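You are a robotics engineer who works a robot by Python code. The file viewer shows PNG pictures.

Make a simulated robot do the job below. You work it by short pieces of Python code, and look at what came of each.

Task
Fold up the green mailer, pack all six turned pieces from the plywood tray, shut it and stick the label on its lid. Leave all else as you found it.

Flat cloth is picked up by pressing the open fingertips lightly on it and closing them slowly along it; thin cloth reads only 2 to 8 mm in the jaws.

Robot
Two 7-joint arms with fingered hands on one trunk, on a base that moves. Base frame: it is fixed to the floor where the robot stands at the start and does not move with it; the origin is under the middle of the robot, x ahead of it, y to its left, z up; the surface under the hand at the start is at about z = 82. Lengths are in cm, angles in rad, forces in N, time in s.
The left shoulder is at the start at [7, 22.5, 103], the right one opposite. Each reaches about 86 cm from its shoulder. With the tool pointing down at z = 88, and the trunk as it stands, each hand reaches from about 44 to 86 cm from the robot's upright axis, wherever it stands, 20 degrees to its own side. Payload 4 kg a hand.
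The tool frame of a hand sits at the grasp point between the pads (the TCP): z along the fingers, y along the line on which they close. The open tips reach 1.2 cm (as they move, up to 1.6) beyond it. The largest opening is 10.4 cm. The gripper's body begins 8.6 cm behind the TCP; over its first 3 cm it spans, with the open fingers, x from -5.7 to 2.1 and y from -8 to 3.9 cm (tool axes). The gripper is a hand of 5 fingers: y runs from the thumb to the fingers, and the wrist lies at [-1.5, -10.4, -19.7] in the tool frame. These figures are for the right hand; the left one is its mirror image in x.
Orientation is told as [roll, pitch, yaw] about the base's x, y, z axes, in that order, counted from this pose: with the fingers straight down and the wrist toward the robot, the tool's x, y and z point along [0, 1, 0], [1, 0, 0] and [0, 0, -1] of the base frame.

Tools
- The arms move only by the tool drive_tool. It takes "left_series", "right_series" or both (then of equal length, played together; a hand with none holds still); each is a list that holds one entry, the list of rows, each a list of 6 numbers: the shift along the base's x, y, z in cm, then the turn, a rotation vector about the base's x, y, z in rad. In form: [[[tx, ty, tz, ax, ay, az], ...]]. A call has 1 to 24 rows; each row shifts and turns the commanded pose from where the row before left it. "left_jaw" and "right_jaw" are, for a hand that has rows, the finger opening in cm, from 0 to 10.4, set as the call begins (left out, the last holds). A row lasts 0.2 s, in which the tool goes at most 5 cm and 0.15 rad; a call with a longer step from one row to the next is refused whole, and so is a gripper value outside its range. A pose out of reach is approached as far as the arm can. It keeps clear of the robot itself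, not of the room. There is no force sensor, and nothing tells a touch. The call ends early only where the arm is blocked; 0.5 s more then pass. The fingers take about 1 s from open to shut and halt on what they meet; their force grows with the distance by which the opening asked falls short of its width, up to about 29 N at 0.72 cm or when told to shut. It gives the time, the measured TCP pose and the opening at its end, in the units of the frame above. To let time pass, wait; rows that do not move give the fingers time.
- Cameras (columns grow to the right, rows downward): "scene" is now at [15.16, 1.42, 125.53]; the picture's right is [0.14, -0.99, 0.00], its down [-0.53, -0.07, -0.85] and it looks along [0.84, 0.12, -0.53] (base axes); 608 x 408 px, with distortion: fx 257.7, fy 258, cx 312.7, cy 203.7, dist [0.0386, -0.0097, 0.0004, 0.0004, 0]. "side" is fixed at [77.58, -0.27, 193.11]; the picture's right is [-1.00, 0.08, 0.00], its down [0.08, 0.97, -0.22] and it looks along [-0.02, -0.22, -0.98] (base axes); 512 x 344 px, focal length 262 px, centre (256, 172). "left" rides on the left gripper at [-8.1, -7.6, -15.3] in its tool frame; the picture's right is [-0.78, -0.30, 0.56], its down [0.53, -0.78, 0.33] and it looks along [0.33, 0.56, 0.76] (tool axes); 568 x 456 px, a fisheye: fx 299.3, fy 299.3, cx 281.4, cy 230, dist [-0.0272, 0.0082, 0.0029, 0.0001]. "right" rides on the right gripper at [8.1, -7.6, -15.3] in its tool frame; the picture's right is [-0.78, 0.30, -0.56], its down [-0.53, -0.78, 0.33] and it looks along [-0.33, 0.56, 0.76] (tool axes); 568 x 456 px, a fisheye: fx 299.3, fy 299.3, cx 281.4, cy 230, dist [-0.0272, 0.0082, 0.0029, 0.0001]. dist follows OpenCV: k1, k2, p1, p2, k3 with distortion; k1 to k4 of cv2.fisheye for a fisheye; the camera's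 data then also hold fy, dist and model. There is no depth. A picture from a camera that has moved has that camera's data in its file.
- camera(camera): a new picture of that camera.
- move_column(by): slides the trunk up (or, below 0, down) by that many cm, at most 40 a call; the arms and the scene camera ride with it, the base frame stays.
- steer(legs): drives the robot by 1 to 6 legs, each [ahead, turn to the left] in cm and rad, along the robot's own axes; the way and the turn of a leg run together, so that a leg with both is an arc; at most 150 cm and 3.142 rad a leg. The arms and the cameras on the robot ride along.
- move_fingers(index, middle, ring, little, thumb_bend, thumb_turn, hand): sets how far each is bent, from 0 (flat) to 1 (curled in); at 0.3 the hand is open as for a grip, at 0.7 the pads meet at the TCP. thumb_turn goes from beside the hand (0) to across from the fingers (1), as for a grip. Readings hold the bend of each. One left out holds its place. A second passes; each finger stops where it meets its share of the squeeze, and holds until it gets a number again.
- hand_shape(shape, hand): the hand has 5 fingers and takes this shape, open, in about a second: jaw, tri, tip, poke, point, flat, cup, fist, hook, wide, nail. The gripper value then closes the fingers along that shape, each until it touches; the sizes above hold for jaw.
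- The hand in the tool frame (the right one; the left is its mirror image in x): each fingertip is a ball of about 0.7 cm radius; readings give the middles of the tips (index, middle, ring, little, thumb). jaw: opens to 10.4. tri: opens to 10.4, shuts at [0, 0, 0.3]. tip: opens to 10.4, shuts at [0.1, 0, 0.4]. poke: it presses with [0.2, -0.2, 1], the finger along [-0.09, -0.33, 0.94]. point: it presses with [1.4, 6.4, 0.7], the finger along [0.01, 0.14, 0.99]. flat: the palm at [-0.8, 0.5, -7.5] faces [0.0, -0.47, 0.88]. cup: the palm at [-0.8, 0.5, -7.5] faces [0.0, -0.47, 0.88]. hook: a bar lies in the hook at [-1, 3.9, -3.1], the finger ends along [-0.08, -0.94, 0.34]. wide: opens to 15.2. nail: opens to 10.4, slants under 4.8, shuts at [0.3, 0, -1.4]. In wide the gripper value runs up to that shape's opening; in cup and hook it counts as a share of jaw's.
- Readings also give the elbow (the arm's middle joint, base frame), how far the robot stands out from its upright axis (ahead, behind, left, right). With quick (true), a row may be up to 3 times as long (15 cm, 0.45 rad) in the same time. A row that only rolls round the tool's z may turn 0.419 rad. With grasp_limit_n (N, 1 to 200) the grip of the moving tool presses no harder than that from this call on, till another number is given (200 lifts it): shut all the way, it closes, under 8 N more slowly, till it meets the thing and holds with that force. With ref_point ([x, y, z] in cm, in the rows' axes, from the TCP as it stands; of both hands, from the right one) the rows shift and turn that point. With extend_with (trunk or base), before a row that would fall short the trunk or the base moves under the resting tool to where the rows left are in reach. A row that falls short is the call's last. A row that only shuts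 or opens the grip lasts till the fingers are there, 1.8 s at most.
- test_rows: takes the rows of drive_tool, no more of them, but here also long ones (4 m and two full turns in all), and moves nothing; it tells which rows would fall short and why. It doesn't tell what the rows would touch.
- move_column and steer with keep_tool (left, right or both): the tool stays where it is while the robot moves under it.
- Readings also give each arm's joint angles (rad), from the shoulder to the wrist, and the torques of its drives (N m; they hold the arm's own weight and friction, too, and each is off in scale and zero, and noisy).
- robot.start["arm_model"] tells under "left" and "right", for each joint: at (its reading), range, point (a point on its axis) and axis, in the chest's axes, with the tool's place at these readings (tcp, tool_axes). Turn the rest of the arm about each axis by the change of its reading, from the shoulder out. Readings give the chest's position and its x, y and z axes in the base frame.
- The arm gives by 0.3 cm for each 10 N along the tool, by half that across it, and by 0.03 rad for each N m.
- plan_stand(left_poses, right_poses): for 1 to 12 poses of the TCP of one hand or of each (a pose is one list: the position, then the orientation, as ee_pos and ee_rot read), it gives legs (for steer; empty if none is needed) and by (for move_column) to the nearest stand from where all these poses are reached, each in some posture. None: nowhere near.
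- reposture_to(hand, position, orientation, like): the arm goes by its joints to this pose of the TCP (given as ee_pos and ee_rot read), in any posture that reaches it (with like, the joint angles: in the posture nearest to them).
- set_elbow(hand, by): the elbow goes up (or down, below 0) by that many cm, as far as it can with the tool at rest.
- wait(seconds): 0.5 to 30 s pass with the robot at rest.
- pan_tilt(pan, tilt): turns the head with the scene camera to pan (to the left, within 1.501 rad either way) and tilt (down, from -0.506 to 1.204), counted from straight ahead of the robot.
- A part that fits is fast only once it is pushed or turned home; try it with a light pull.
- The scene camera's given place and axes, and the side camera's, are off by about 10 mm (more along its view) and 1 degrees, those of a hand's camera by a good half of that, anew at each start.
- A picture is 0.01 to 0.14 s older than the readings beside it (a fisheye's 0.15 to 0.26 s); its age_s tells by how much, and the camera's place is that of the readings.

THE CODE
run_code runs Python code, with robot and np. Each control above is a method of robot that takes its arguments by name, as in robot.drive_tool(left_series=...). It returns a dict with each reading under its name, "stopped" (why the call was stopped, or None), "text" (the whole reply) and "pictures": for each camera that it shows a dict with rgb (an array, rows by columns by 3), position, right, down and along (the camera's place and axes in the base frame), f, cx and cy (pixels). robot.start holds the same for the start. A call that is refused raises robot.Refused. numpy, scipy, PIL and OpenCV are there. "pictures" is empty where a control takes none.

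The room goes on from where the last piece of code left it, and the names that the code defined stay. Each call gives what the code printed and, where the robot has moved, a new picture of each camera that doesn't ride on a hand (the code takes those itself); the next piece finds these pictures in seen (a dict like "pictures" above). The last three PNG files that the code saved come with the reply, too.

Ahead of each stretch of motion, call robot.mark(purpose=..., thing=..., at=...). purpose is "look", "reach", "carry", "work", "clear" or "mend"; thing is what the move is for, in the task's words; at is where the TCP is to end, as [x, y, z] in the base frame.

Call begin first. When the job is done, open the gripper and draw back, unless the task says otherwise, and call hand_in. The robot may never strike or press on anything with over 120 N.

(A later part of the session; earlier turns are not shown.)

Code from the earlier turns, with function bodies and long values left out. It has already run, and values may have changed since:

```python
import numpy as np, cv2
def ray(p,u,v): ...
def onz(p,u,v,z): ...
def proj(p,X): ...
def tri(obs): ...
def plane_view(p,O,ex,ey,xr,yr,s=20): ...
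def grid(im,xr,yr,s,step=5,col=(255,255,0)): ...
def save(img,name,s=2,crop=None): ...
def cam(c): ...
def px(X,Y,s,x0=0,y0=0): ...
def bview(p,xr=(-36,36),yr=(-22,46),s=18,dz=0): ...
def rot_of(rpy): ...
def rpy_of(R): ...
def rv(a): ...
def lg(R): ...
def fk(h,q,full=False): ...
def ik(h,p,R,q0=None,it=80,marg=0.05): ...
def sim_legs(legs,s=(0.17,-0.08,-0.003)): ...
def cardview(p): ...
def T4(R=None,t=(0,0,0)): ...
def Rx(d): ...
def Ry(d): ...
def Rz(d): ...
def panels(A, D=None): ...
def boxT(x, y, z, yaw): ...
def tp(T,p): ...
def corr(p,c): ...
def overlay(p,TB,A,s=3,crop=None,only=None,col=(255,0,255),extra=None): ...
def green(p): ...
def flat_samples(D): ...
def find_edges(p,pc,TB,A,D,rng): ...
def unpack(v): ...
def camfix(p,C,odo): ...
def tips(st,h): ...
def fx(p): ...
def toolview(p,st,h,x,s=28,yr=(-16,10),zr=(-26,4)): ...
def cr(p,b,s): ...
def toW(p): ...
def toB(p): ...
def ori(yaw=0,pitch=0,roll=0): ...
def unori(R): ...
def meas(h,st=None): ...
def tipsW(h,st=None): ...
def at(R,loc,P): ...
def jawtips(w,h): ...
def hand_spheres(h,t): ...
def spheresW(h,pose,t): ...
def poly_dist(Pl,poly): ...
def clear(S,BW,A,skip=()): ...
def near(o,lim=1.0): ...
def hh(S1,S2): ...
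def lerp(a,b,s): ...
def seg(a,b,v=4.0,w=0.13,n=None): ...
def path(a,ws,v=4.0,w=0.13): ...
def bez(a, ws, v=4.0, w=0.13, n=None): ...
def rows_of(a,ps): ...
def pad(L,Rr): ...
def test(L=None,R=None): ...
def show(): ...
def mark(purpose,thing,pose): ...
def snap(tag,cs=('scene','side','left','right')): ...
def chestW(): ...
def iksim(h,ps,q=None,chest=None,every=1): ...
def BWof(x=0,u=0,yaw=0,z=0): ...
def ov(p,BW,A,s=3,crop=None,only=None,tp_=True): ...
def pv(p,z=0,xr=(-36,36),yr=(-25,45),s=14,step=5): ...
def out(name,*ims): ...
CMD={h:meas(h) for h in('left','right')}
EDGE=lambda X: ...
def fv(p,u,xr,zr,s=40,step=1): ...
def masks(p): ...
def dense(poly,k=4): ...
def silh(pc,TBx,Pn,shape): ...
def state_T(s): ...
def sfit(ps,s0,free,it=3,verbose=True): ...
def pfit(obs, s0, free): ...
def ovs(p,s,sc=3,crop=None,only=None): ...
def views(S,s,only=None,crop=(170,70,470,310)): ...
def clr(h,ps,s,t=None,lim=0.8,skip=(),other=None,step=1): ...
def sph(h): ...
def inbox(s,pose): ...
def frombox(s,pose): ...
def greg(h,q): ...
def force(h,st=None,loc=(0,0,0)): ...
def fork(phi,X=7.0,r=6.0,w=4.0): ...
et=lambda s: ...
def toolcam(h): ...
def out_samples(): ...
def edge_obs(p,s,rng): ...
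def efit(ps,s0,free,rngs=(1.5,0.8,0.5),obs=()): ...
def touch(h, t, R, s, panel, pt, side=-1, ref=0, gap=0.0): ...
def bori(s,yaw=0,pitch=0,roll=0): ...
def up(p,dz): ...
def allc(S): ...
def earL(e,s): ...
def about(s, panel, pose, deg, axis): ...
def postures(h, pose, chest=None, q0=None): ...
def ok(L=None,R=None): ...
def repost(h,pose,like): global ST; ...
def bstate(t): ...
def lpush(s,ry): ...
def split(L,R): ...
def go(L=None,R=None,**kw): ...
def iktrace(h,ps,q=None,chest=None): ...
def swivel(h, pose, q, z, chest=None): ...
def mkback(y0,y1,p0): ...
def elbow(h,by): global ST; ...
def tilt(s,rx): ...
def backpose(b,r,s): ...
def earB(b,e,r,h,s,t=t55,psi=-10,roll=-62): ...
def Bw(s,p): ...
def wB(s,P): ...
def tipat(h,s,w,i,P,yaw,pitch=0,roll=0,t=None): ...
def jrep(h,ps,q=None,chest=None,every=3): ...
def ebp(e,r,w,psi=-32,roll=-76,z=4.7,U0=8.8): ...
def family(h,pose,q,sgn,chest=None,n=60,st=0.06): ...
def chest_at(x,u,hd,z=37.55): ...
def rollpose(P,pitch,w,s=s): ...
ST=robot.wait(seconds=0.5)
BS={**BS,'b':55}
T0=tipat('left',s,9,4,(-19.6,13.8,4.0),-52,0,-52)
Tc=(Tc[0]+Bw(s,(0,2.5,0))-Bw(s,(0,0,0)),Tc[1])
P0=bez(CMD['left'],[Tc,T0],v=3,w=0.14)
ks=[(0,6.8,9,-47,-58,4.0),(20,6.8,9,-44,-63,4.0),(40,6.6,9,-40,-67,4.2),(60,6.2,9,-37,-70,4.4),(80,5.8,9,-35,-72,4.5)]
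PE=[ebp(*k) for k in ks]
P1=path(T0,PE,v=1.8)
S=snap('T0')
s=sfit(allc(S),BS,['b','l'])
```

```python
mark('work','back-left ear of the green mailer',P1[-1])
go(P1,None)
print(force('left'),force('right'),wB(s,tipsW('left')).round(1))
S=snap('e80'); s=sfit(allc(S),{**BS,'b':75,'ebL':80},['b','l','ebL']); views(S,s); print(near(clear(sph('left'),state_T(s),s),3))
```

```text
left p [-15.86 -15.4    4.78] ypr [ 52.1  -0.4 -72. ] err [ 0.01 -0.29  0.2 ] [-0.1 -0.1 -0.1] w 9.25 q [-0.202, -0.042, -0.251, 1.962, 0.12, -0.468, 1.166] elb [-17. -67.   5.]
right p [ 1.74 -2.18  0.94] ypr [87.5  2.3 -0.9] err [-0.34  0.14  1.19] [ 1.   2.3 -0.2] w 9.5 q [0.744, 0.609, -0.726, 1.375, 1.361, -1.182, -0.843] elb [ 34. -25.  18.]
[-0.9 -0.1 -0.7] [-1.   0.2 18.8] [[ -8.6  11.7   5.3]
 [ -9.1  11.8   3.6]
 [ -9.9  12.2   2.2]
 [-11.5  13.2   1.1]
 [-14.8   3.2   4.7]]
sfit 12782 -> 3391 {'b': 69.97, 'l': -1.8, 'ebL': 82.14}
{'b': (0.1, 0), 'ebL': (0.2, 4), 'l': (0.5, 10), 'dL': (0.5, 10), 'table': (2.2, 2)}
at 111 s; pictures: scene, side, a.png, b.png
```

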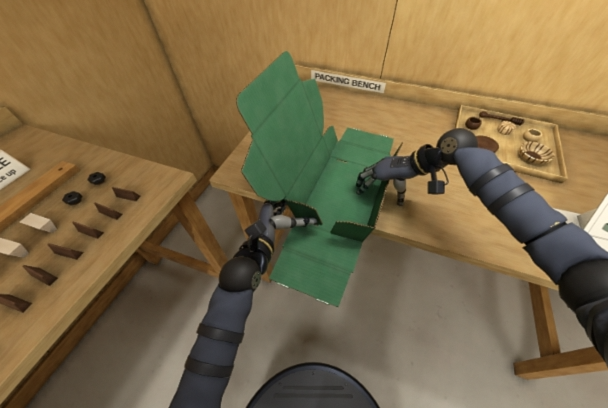

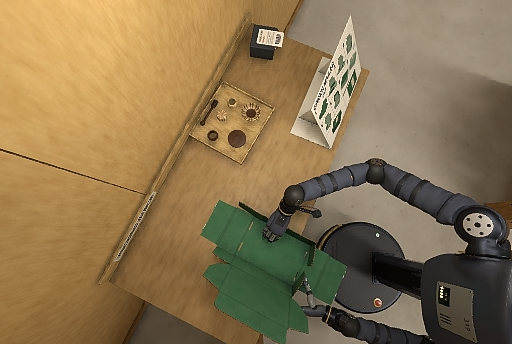

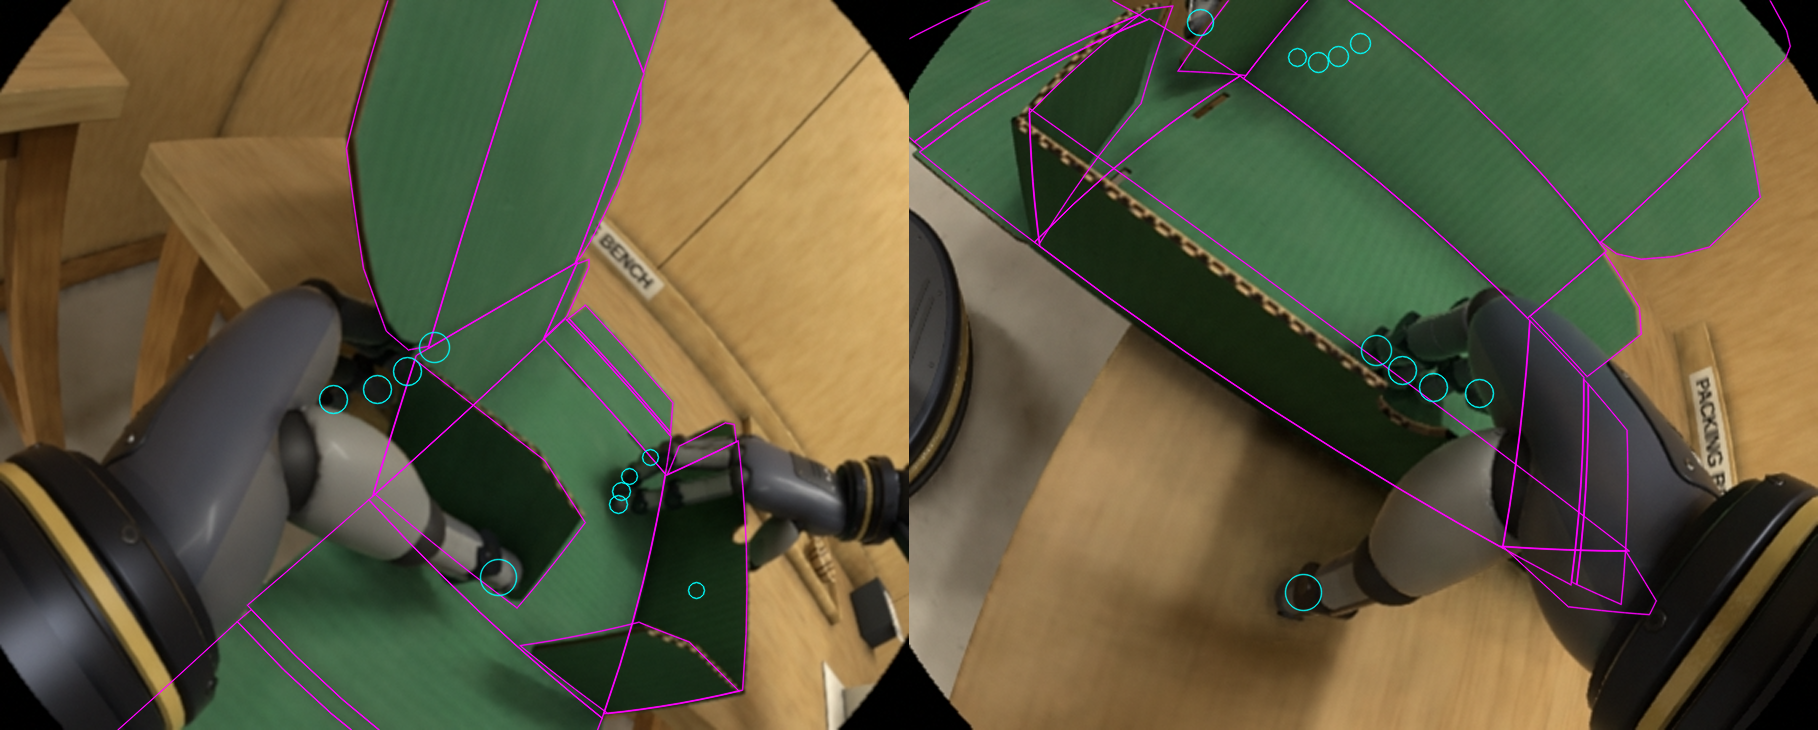

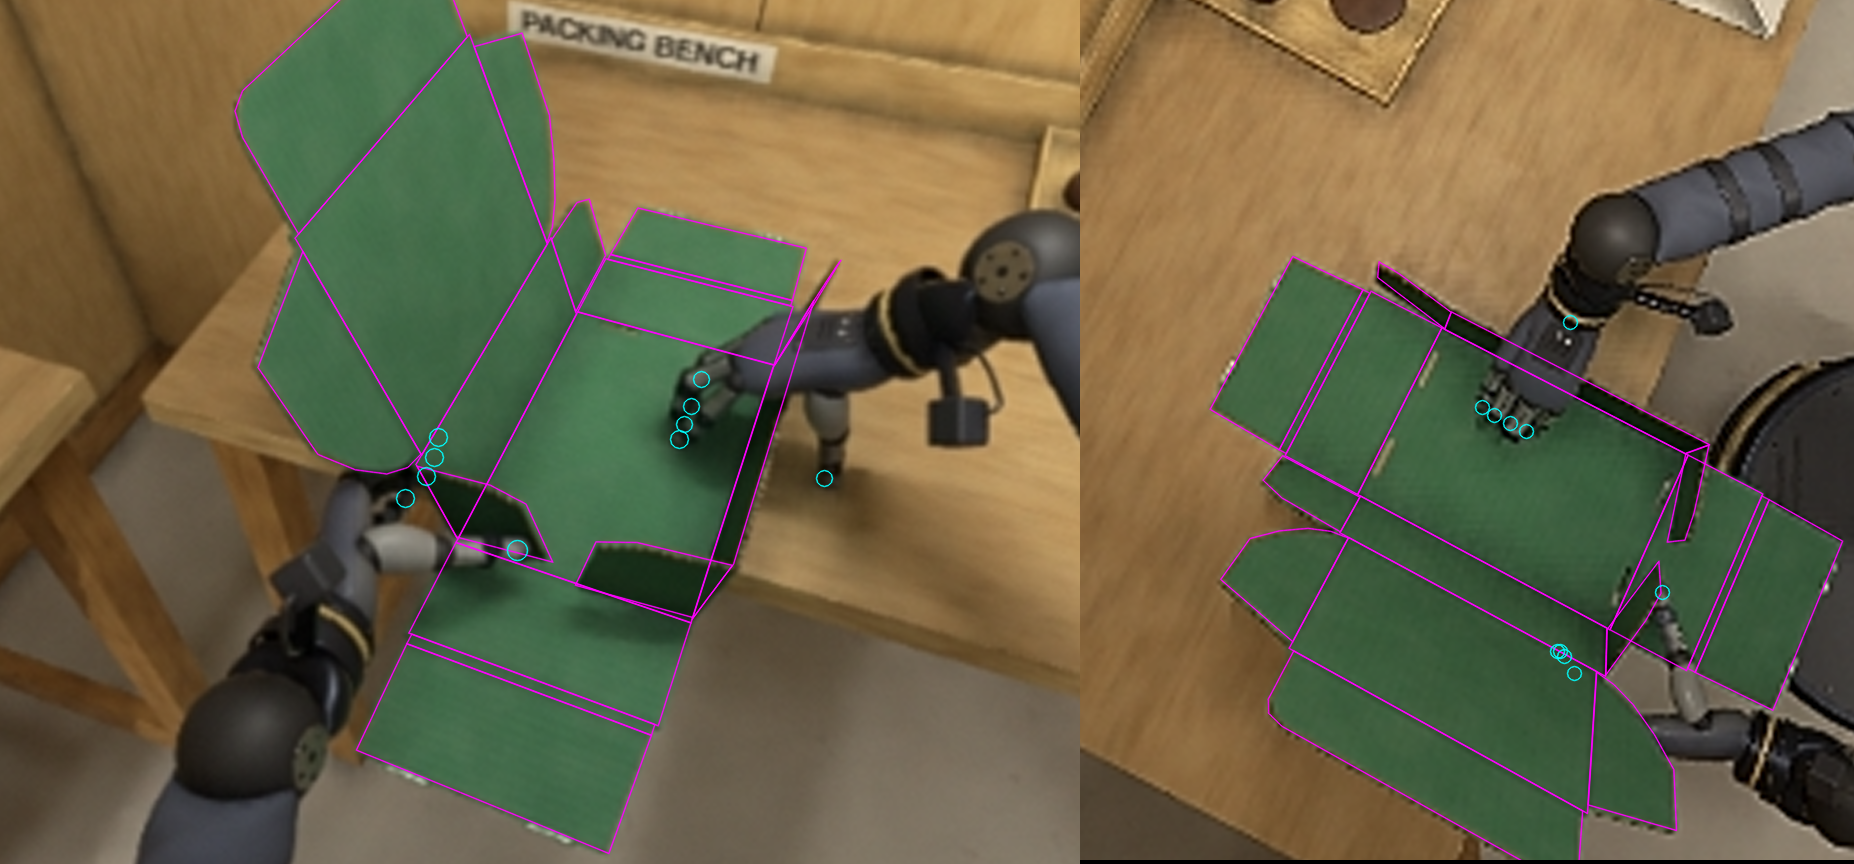

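```python
Ea=ebp(108,5.2,6.2,-34,-72,4.5); Eb=ebp(150,5.3,3.8,-33,-72,4.5)
for p,w in((Ea,6.2),(Eb,3.8)): print(wB(s,p[0]+jawtips(w,'left')@p[1].T).round(1).tolist())
mark('work','back-left ear of the green mailer',Eb)
go(seg(CMD['left'],Ea,n=2),None,lj=6.2,quiet=True)
go(seg(Ea,Eb,n=3),None,lj=3.8)
print(force('left'),force('right'),wB(s,tipsW('left')).round(1))
S=snap('e150'); s=sfit(allc(S),{**BS,'b':88,'ebL':148},['b','l','ebL']); views(S,s); print(near(clear(sph('left'),state_T(s),s),3))
```

```text
[[-7.4, 9.8, 5.0], [-7.8, 10.1, 3.4], [-8.5, 10.6, 1.9], [-10.2, 11.7, 1.0], [-11.9, 3.6, 4.5]]
[[-5.4, 9.7, 5.0], [-5.8, 9.9, 3.4], [-6.5, 10.5, 2.0], [-8.1, 11.5, 1.0], [-8.6, 5.4, 4.5]]
left p [-15.72 -10.9    4.64] ypr [ 53.5  -0.  -72. ] err [-0.01 -0.18  0.04] [-0.   0.  -0.3] w 8.17 q [-0.066, -0.047, -0.304, 1.836, -0.065, -0.466, 1.372] elb [-18. -63.   5.]
right p [ 1.75 -2.2   0.93] ypr [87.5  2.2 -0.7] err [-0.33  0.12  1.18] [ 0.8  2.1 -0.2] w 9.35 q [0.745, 0.607, -0.728, 1.375, 1.36, -1.185, -0.84] elb [ 33. -25.  18.]
[ 0.3 -2.8 -0.6] [-1.2 -0.1 18.7] [[-4.5 11.2  5. ]
 [-5.  11.6  3.5]
 [-5.8 11.9  2.1]
 [-7.2 13.   1. ]
 [-9.7  3.9  4.5]]
sfit 35712 -> 3399 {'b': 80.22, 'l': -10.23, 'ebL': 148.09}
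{'dL': (0.2, 14), 'table': (0.6, 3), 'b': (0.7, 0), 'ebL': (0.9, 14), 'l': (1.7, 10)}
at 114 s; pictures: scene, side, a.png, b.png
```

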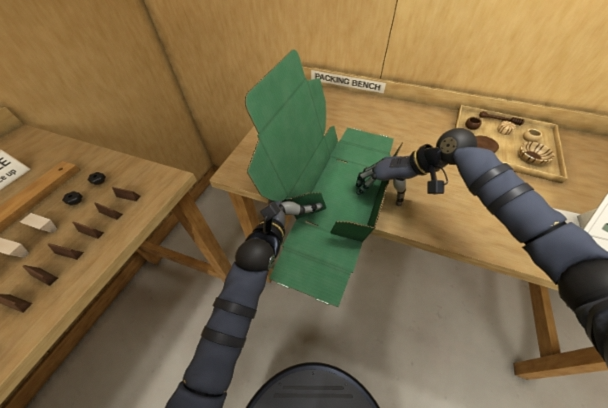

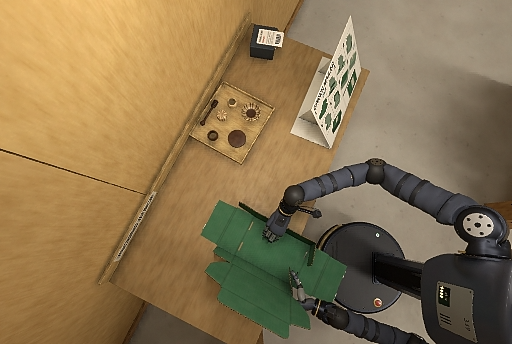

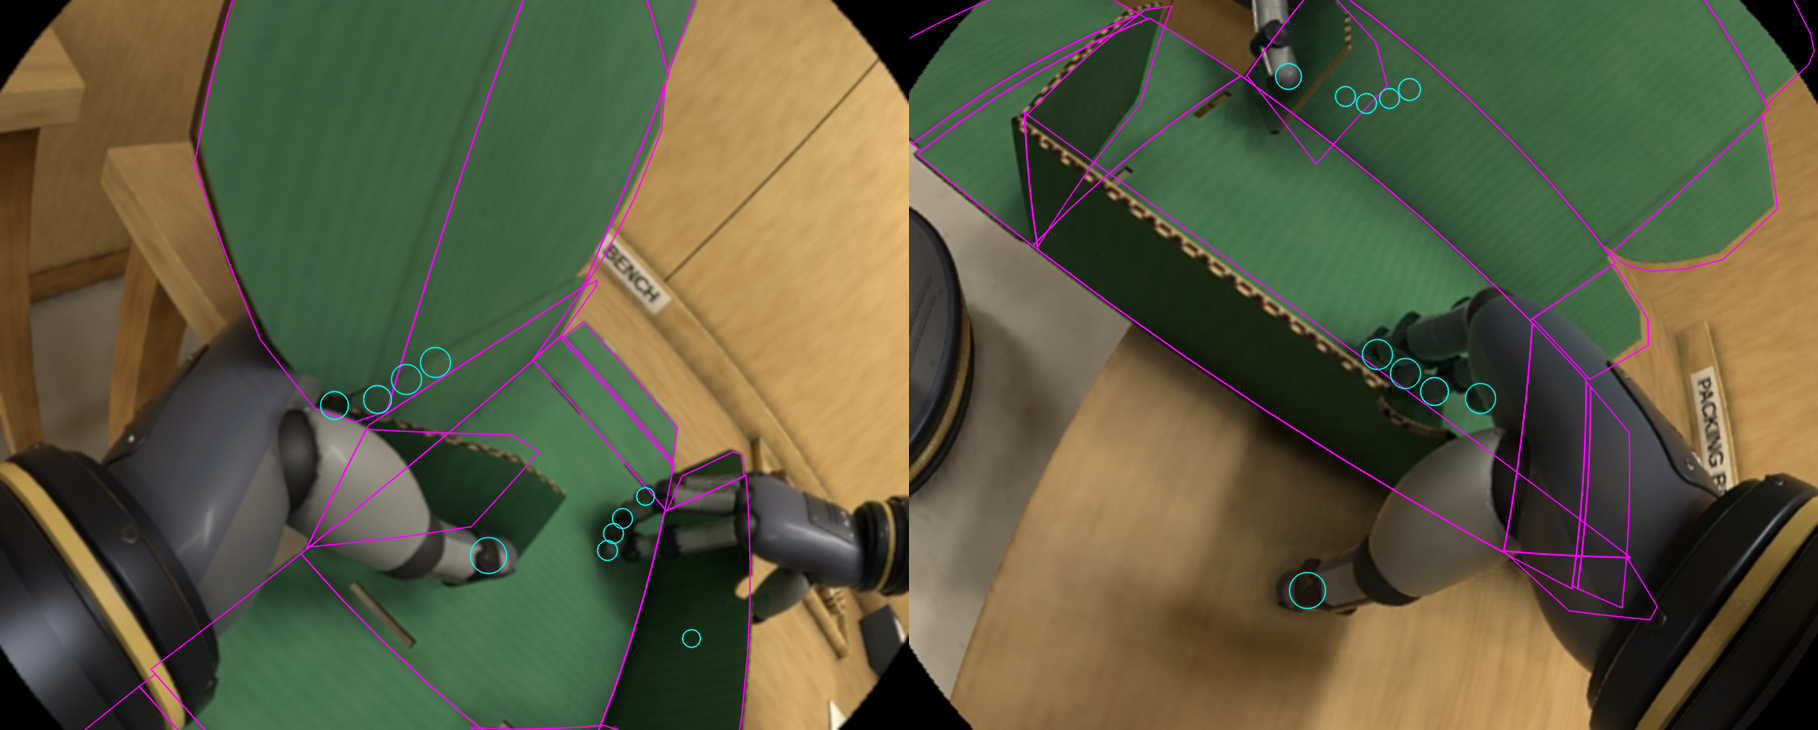

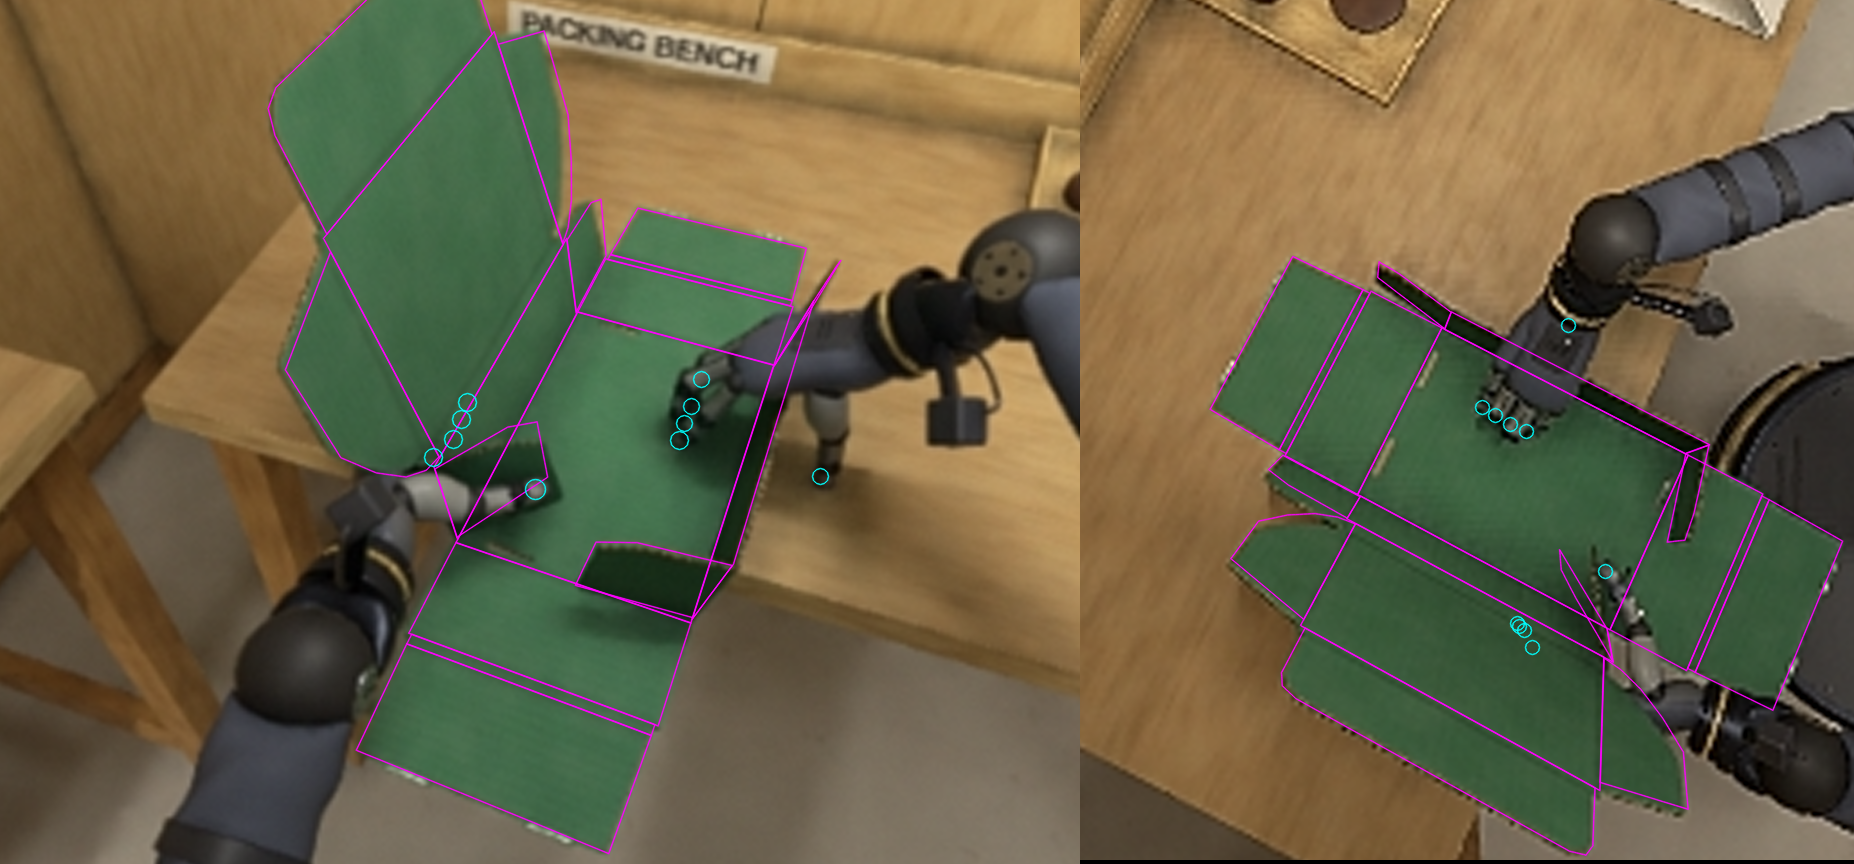

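```python
print(ST['text'][:900])
S=snap('e150b')
def br(im,g=0.6): return (255*(im/255.)**g).astype(np.uint8)
save(br(S['left']['rgb']),'a.png',3,(60,100,460,440)); save(br(S['scene']['rgb']),'b.png',8,(230,150,370,260))
s=sfit(allc(S),{**BS,'b':72,'ebL':125,'dL':10},['b','l','dL'])
out('c.png',ovs(S['left'],s,1.8),ovs(S['right'],s,1.8))
```

```text
clock: 113.5
left_ee_pos: [67.81, 19.07, 86.86]
left_ee_rot: [-1.256, 0.0, 0.443]
left_width: 8.17
left_shape: wide
left_bend: [0.41, 0.4, 0.43, 0.43, 0.38, 0.99]
left_fingertips: [[-0.58, 4.51, 0.52], [1.07, 4.55, 0.41], [2.69, 4.33, 0.05], [4.29, 4.49, -1.28], [0.01, -4.41, 0.37]]
left_joint angles: [-0.066, -0.047, -0.304, 1.836, -0.065, -0.466, 1.372]
left_joint torques: [7.36, -3.66, 0.15, 7.11, -0.13, 1.49, -0.06]
left_elbow: [22.9, 45.48, 86.87]
right_ee_pos: [67.27, -0.44, 83.15]
right_ee_rot: [-0.013, -0.038, 1.038]
right_width: 9.35
right_shape: jaw
right_bend: [0.33, 0.33, 0.33, 0.34, 0.36, 0.98]
right_fingertips: [[0.56, 5.5, 0.35], [-1.13, 5.57, 0.3], [-2.79, 5.48, 0.03], [-4.22, 5.41, -1.69], [-0.06, -5.14, 0.27]]
right_joint angles: [0.745, 0.607, -0.728, 1.375, 1.36, -1.185, -0.84]
right_joint torques: [7.22, 2.48, -0.65, -0.05, -1.33, -0.98, 0.0]
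right_elbow: [32.73, -17
sfit 4003 -> 2864 {'b': 73.1, 'l': -0.75, 'dL': 4.89}
at 114 s; pictures: a.png, b.png
```

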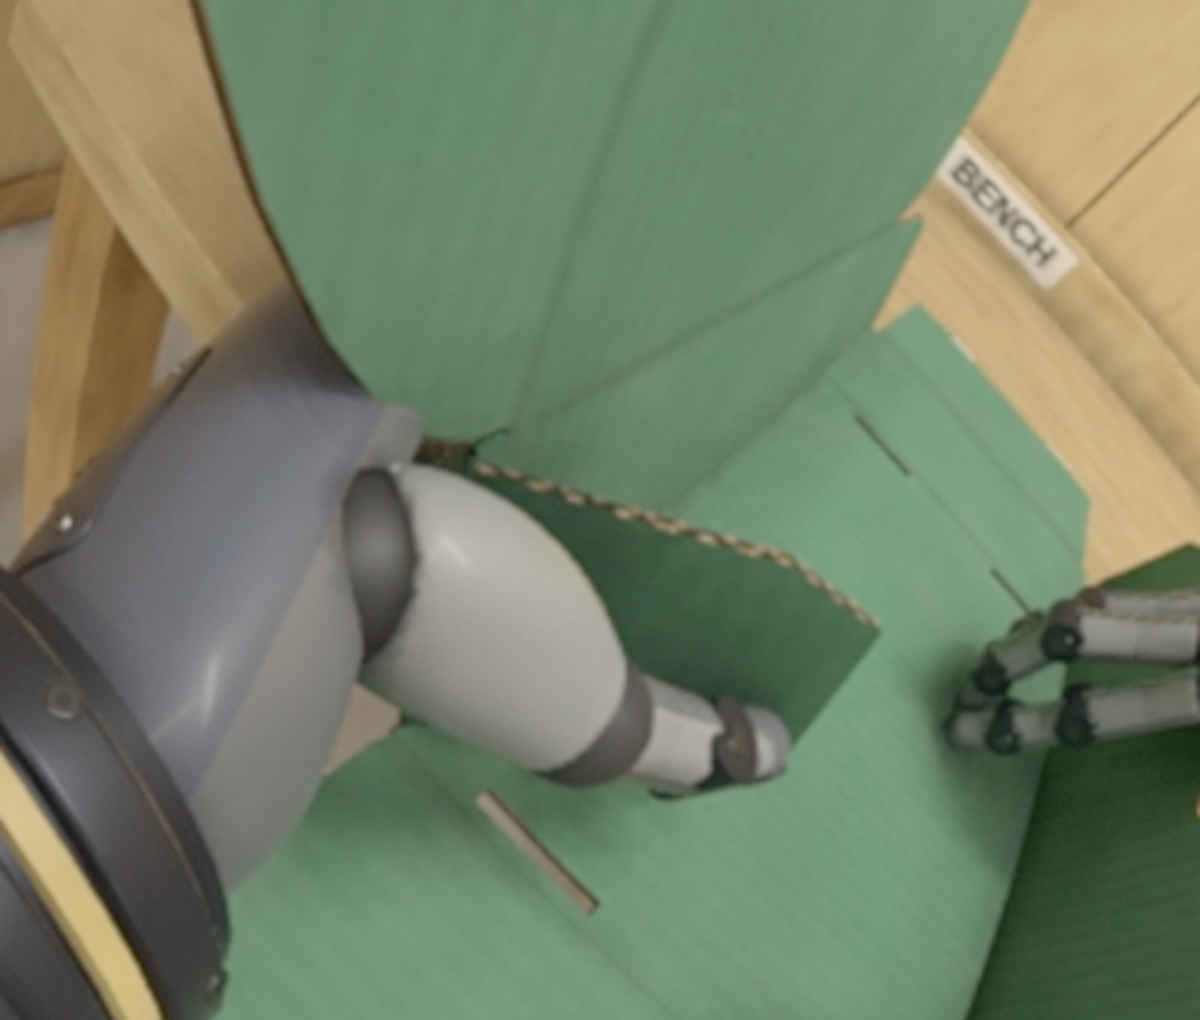

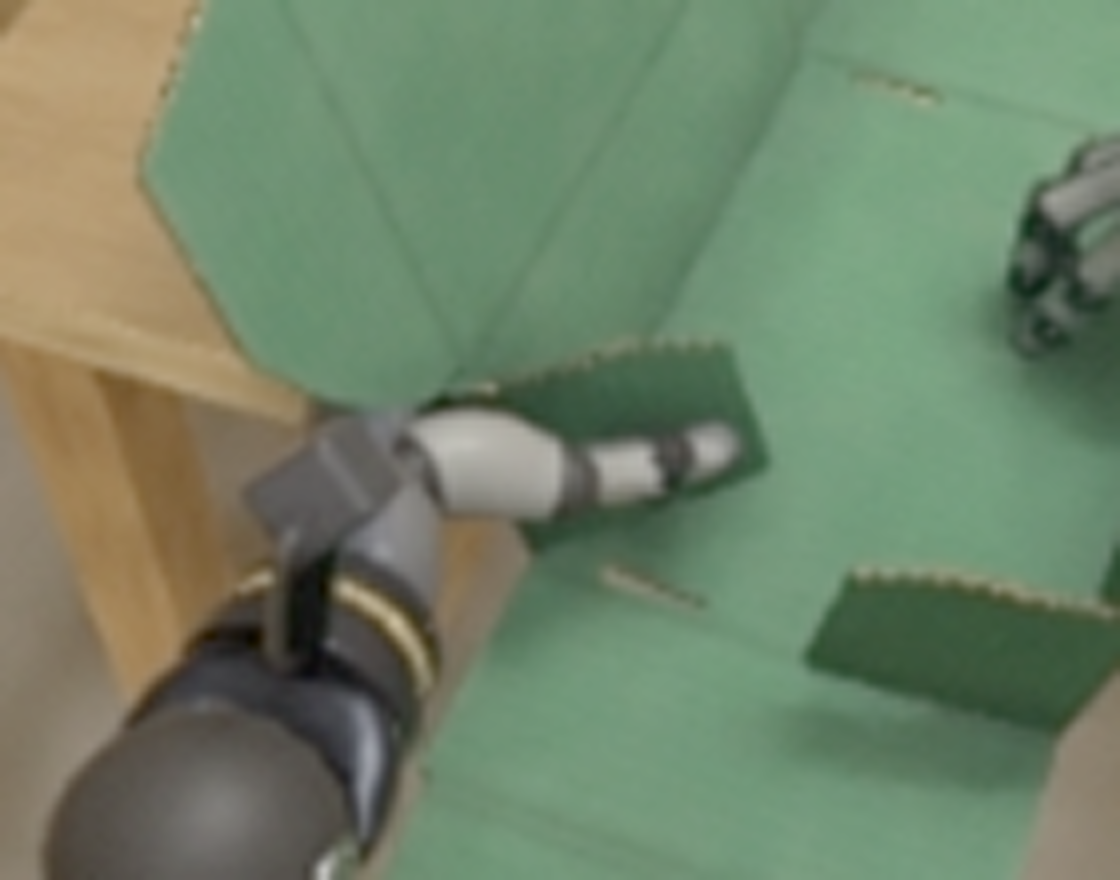

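```python
Ec=(Eb[0]+Bw(s,(-0.5,-0.1,0))-Bw(s,(0,0,0)),Eb[1])
mark('work','back-left ear of the green mailer',Ec)
go(seg(Eb,Ec,n=3),None,lj=3.4,grasp_limit_n=12)
print(force('left'),force('right'),wB(s,tipsW('left')).round(1),ST['left_bend'])
S=snap('e150c'); s=sfit(allc(S),{**BS,'b':85,'ebL':148},['b','l','dL']); views(S,s); print(near(clear(sph('left'),state_T(s),s),3))
```

```text
left p [-15.7  -11.29   4.7 ] ypr [ 53.6   0.  -71.8] err [-0.07 -0.06  0.1 ] [-0.1  0.1 -0.2] w 7.34 q [-0.072, -0.016, -0.33, 1.854, -0.112, -0.475, 1.447] elb [-19. -64.   5.]
right p [ 1.57 -2.05  0.89] ypr [87.4  2.2 -0.8] err [-0.51  0.27  1.14] [ 0.9  2.1 -0.3] w 9.23 q [0.745, 0.607, -0.726, 1.375, 1.36, -1.183, -0.84] elb [ 33. -25.  18.]
[-0.8  1.8 -1. ] [-1.3  0.4 19.5] [[ -5.2  11.    5.2]
 [ -5.6  11.3   3.6]
 [ -6.5  11.5   2.1]
 [ -7.8  12.4   0.9]
 [-10.    4.2   4.6]] [0.43, 0.43, 0.46, 0.47, 0.41, 0.99]
sfit 23869 -> 2667 {'b': 74.03, 'l': -0.18, 'dL': 3.78}
{'b': (-0.1, 0), 'dL': (0.1, 20), 'table': (0.5, 3), 'l': (0.9, 10), 'ebL': (1.7, 14), 'base': (2.9, 2)}
at 115 s; pictures: scene, side, a.png, b.png
```

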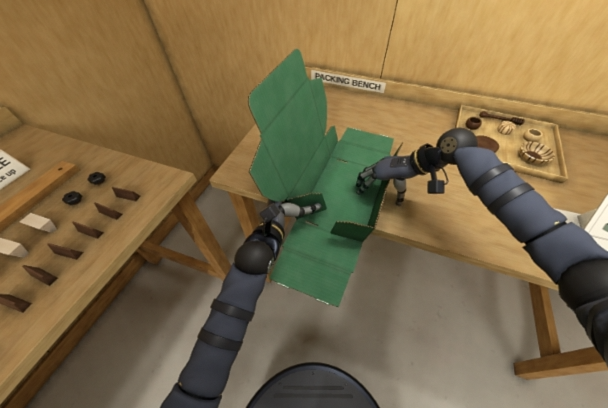

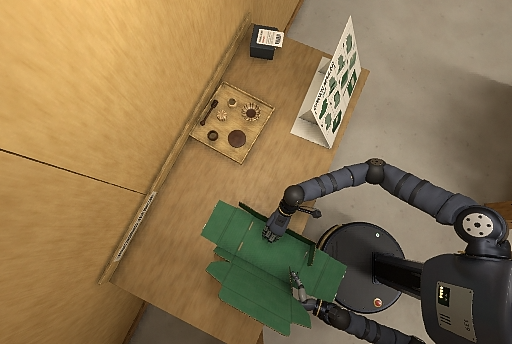

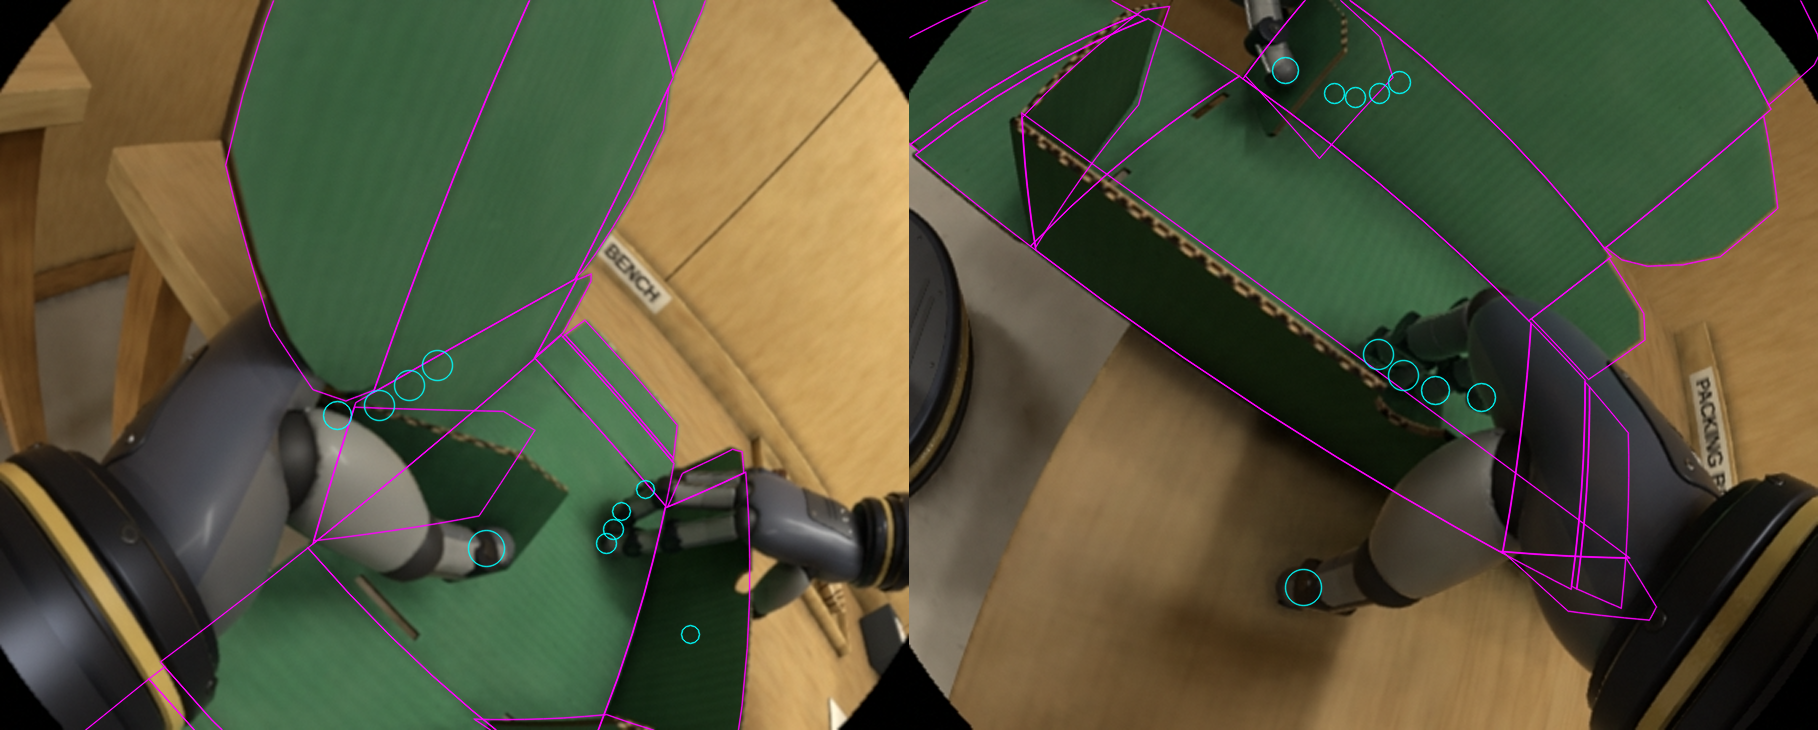

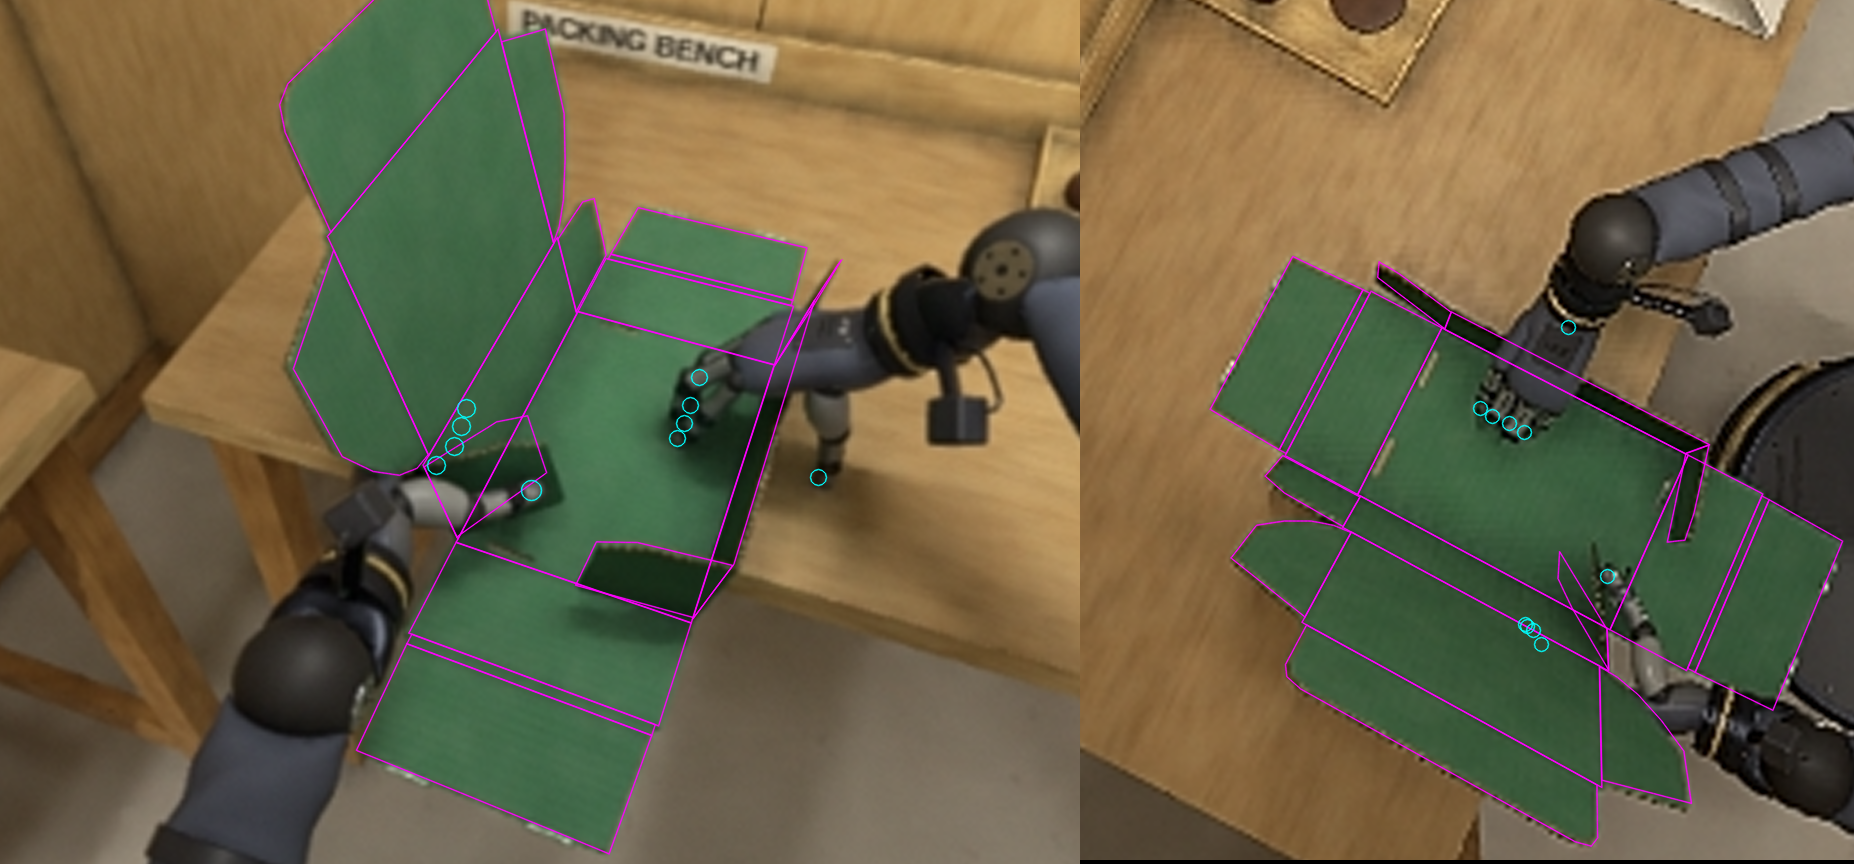

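```python
ST=robot.move_fingers(index=0.57,middle=0.57,ring=0.57,little=0.5,thumb_bend=0.58,hand='left')
print(force('left'),force('right'),wB(s,tipsW('left')).round(1),ST['left_bend'],ST['left_width'],ST['clock'])
S=snap('e150d'); s=sfit(allc(S),{**BS,'b':85,'ebL':148},['b','l','dL']); views(S,s); print(near(clear(sph('left'),state_T(s),s),3))
```

```text
[-1.6  1.2 -0.6] [-0.8 -0.7 18.7] [[-5.4 10.6  5.2]
 [-6.3 10.2  3.5]
 [-7.2 10.5  2.1]
 [-7.8 12.5  0.9]
 [-9.6  4.7  4.7]] [0.47, 0.53, 0.56, 0.47, 0.49, 1.0] 5.74 115.9
sfit 13248 -> 2706 {'b': 80.04, 'l': -0.37, 'dL': 3.32}
{'b': (0.0, 1), 'dL': (0.4, 14), 'table': (0.5, 3), 'ebL': (1.1, 14), 'l': (1.4, 10), 'base': (2.0, 2)}
at 116 s; pictures: scene, side, a.png, b.png
```

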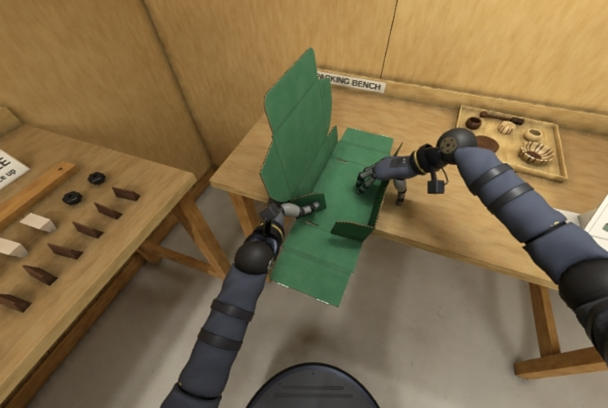

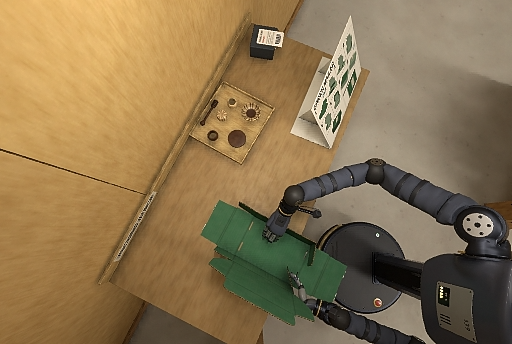

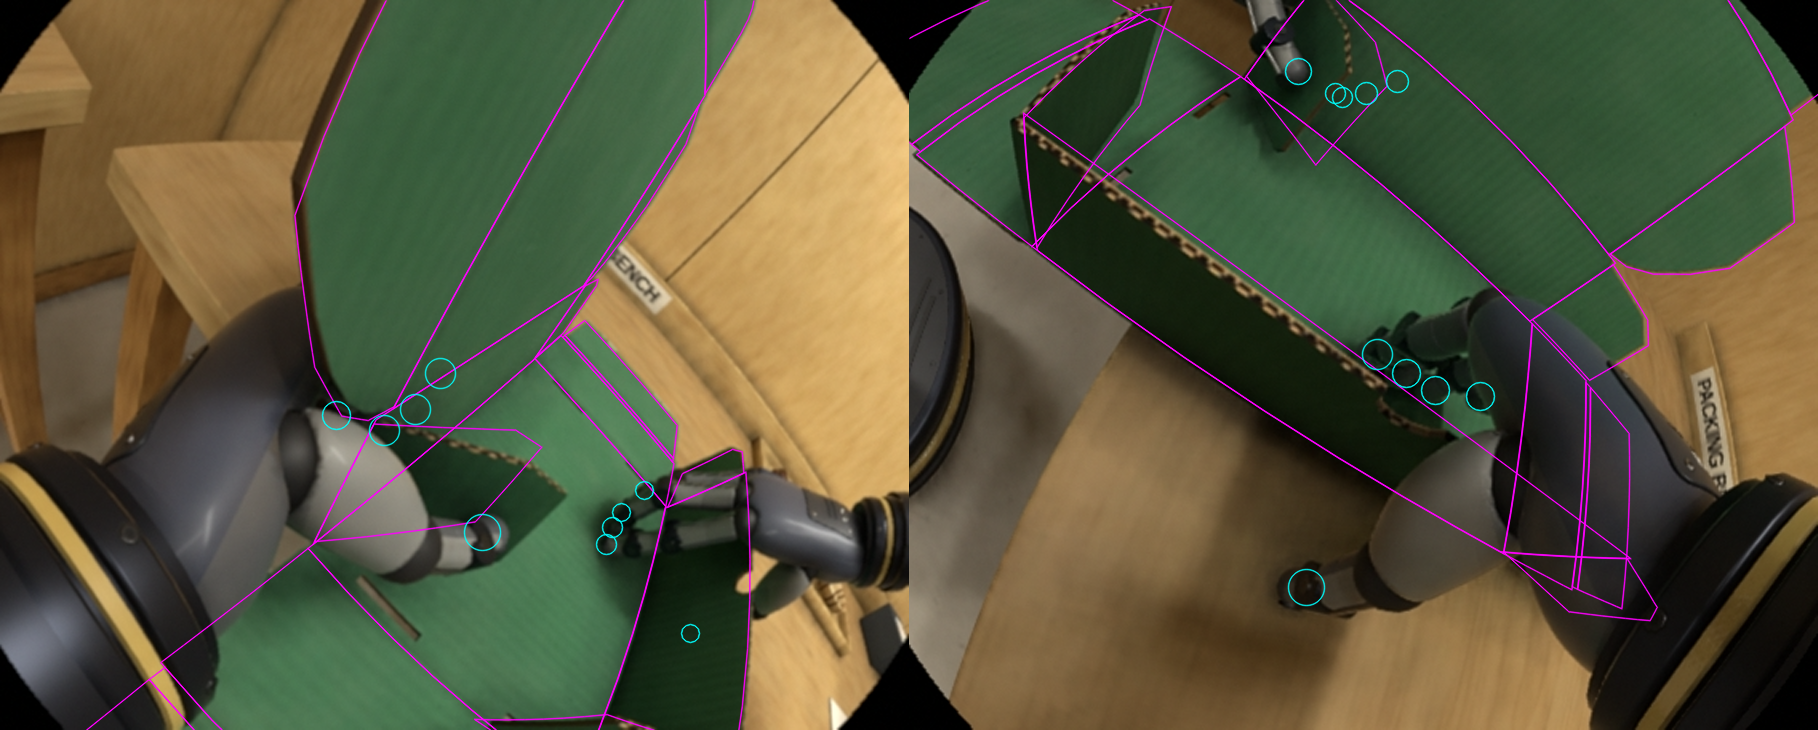

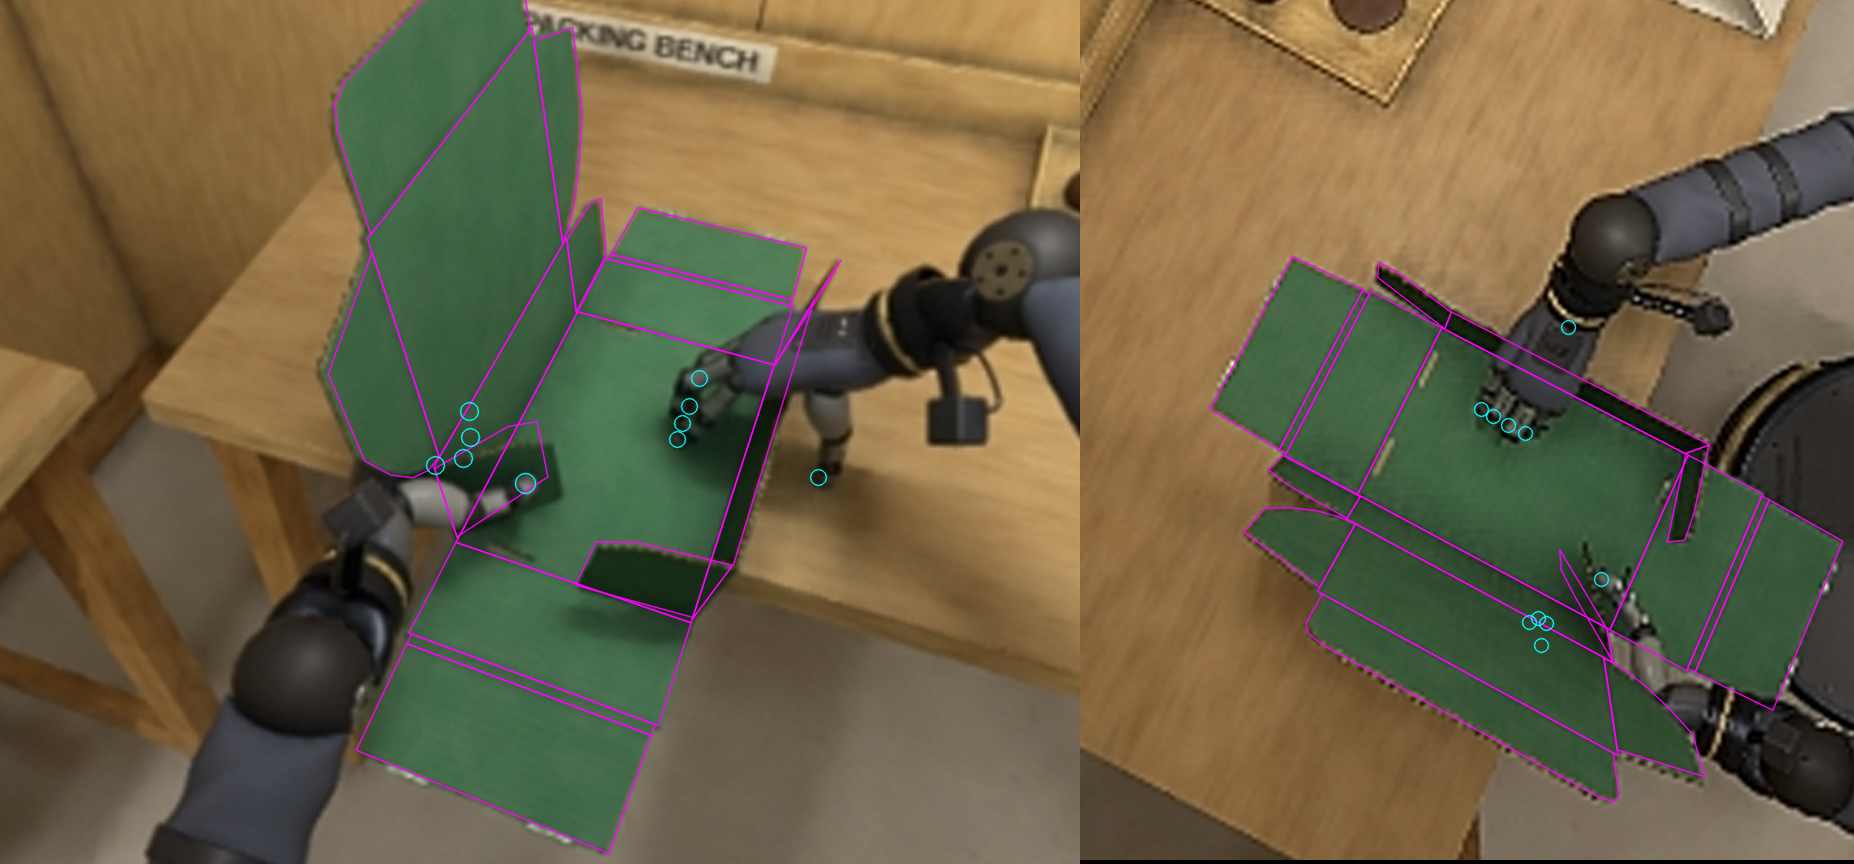

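```python
ST=robot.wait(seconds=1.5)
print(force('left'),force('right'),wB(s,tipsW('left')).round(1),ST['left_bend'],ST['left_width'],ST['clock'])
S=snap('e150e'); s=sfit(allc(S),{**BS,'b':85,'ebL':145},['b','l','dL']); views(S,s); print(near(clear(sph('left'),state_T(s),s),3))
```

```text
[-1.6  0.9 -0.6] [-1.  -0.3 19.8] [[-5.6 10.3  5.4]
 [-6.4 10.2  3.6]
 [-7.2 10.4  2.1]
 [-7.8 12.5  0.9]
 [-9.6  4.7  4.7]] [0.49, 0.53, 0.56, 0.47, 0.49, 1.0] 5.47 117.7
sfit 9843 -> 3032 {'b': 80.96, 'l': 0.61, 'dL': 3.48}
{'b': (-0.1, 0), 'dL': (0.5, 14), 'table': (0.5, 3), 'ebL': (1.0, 4), 'l': (1.3, 10), 'base': (2.0, 2)}
at 118 s; pictures: scene, side, a.png, b.png
```

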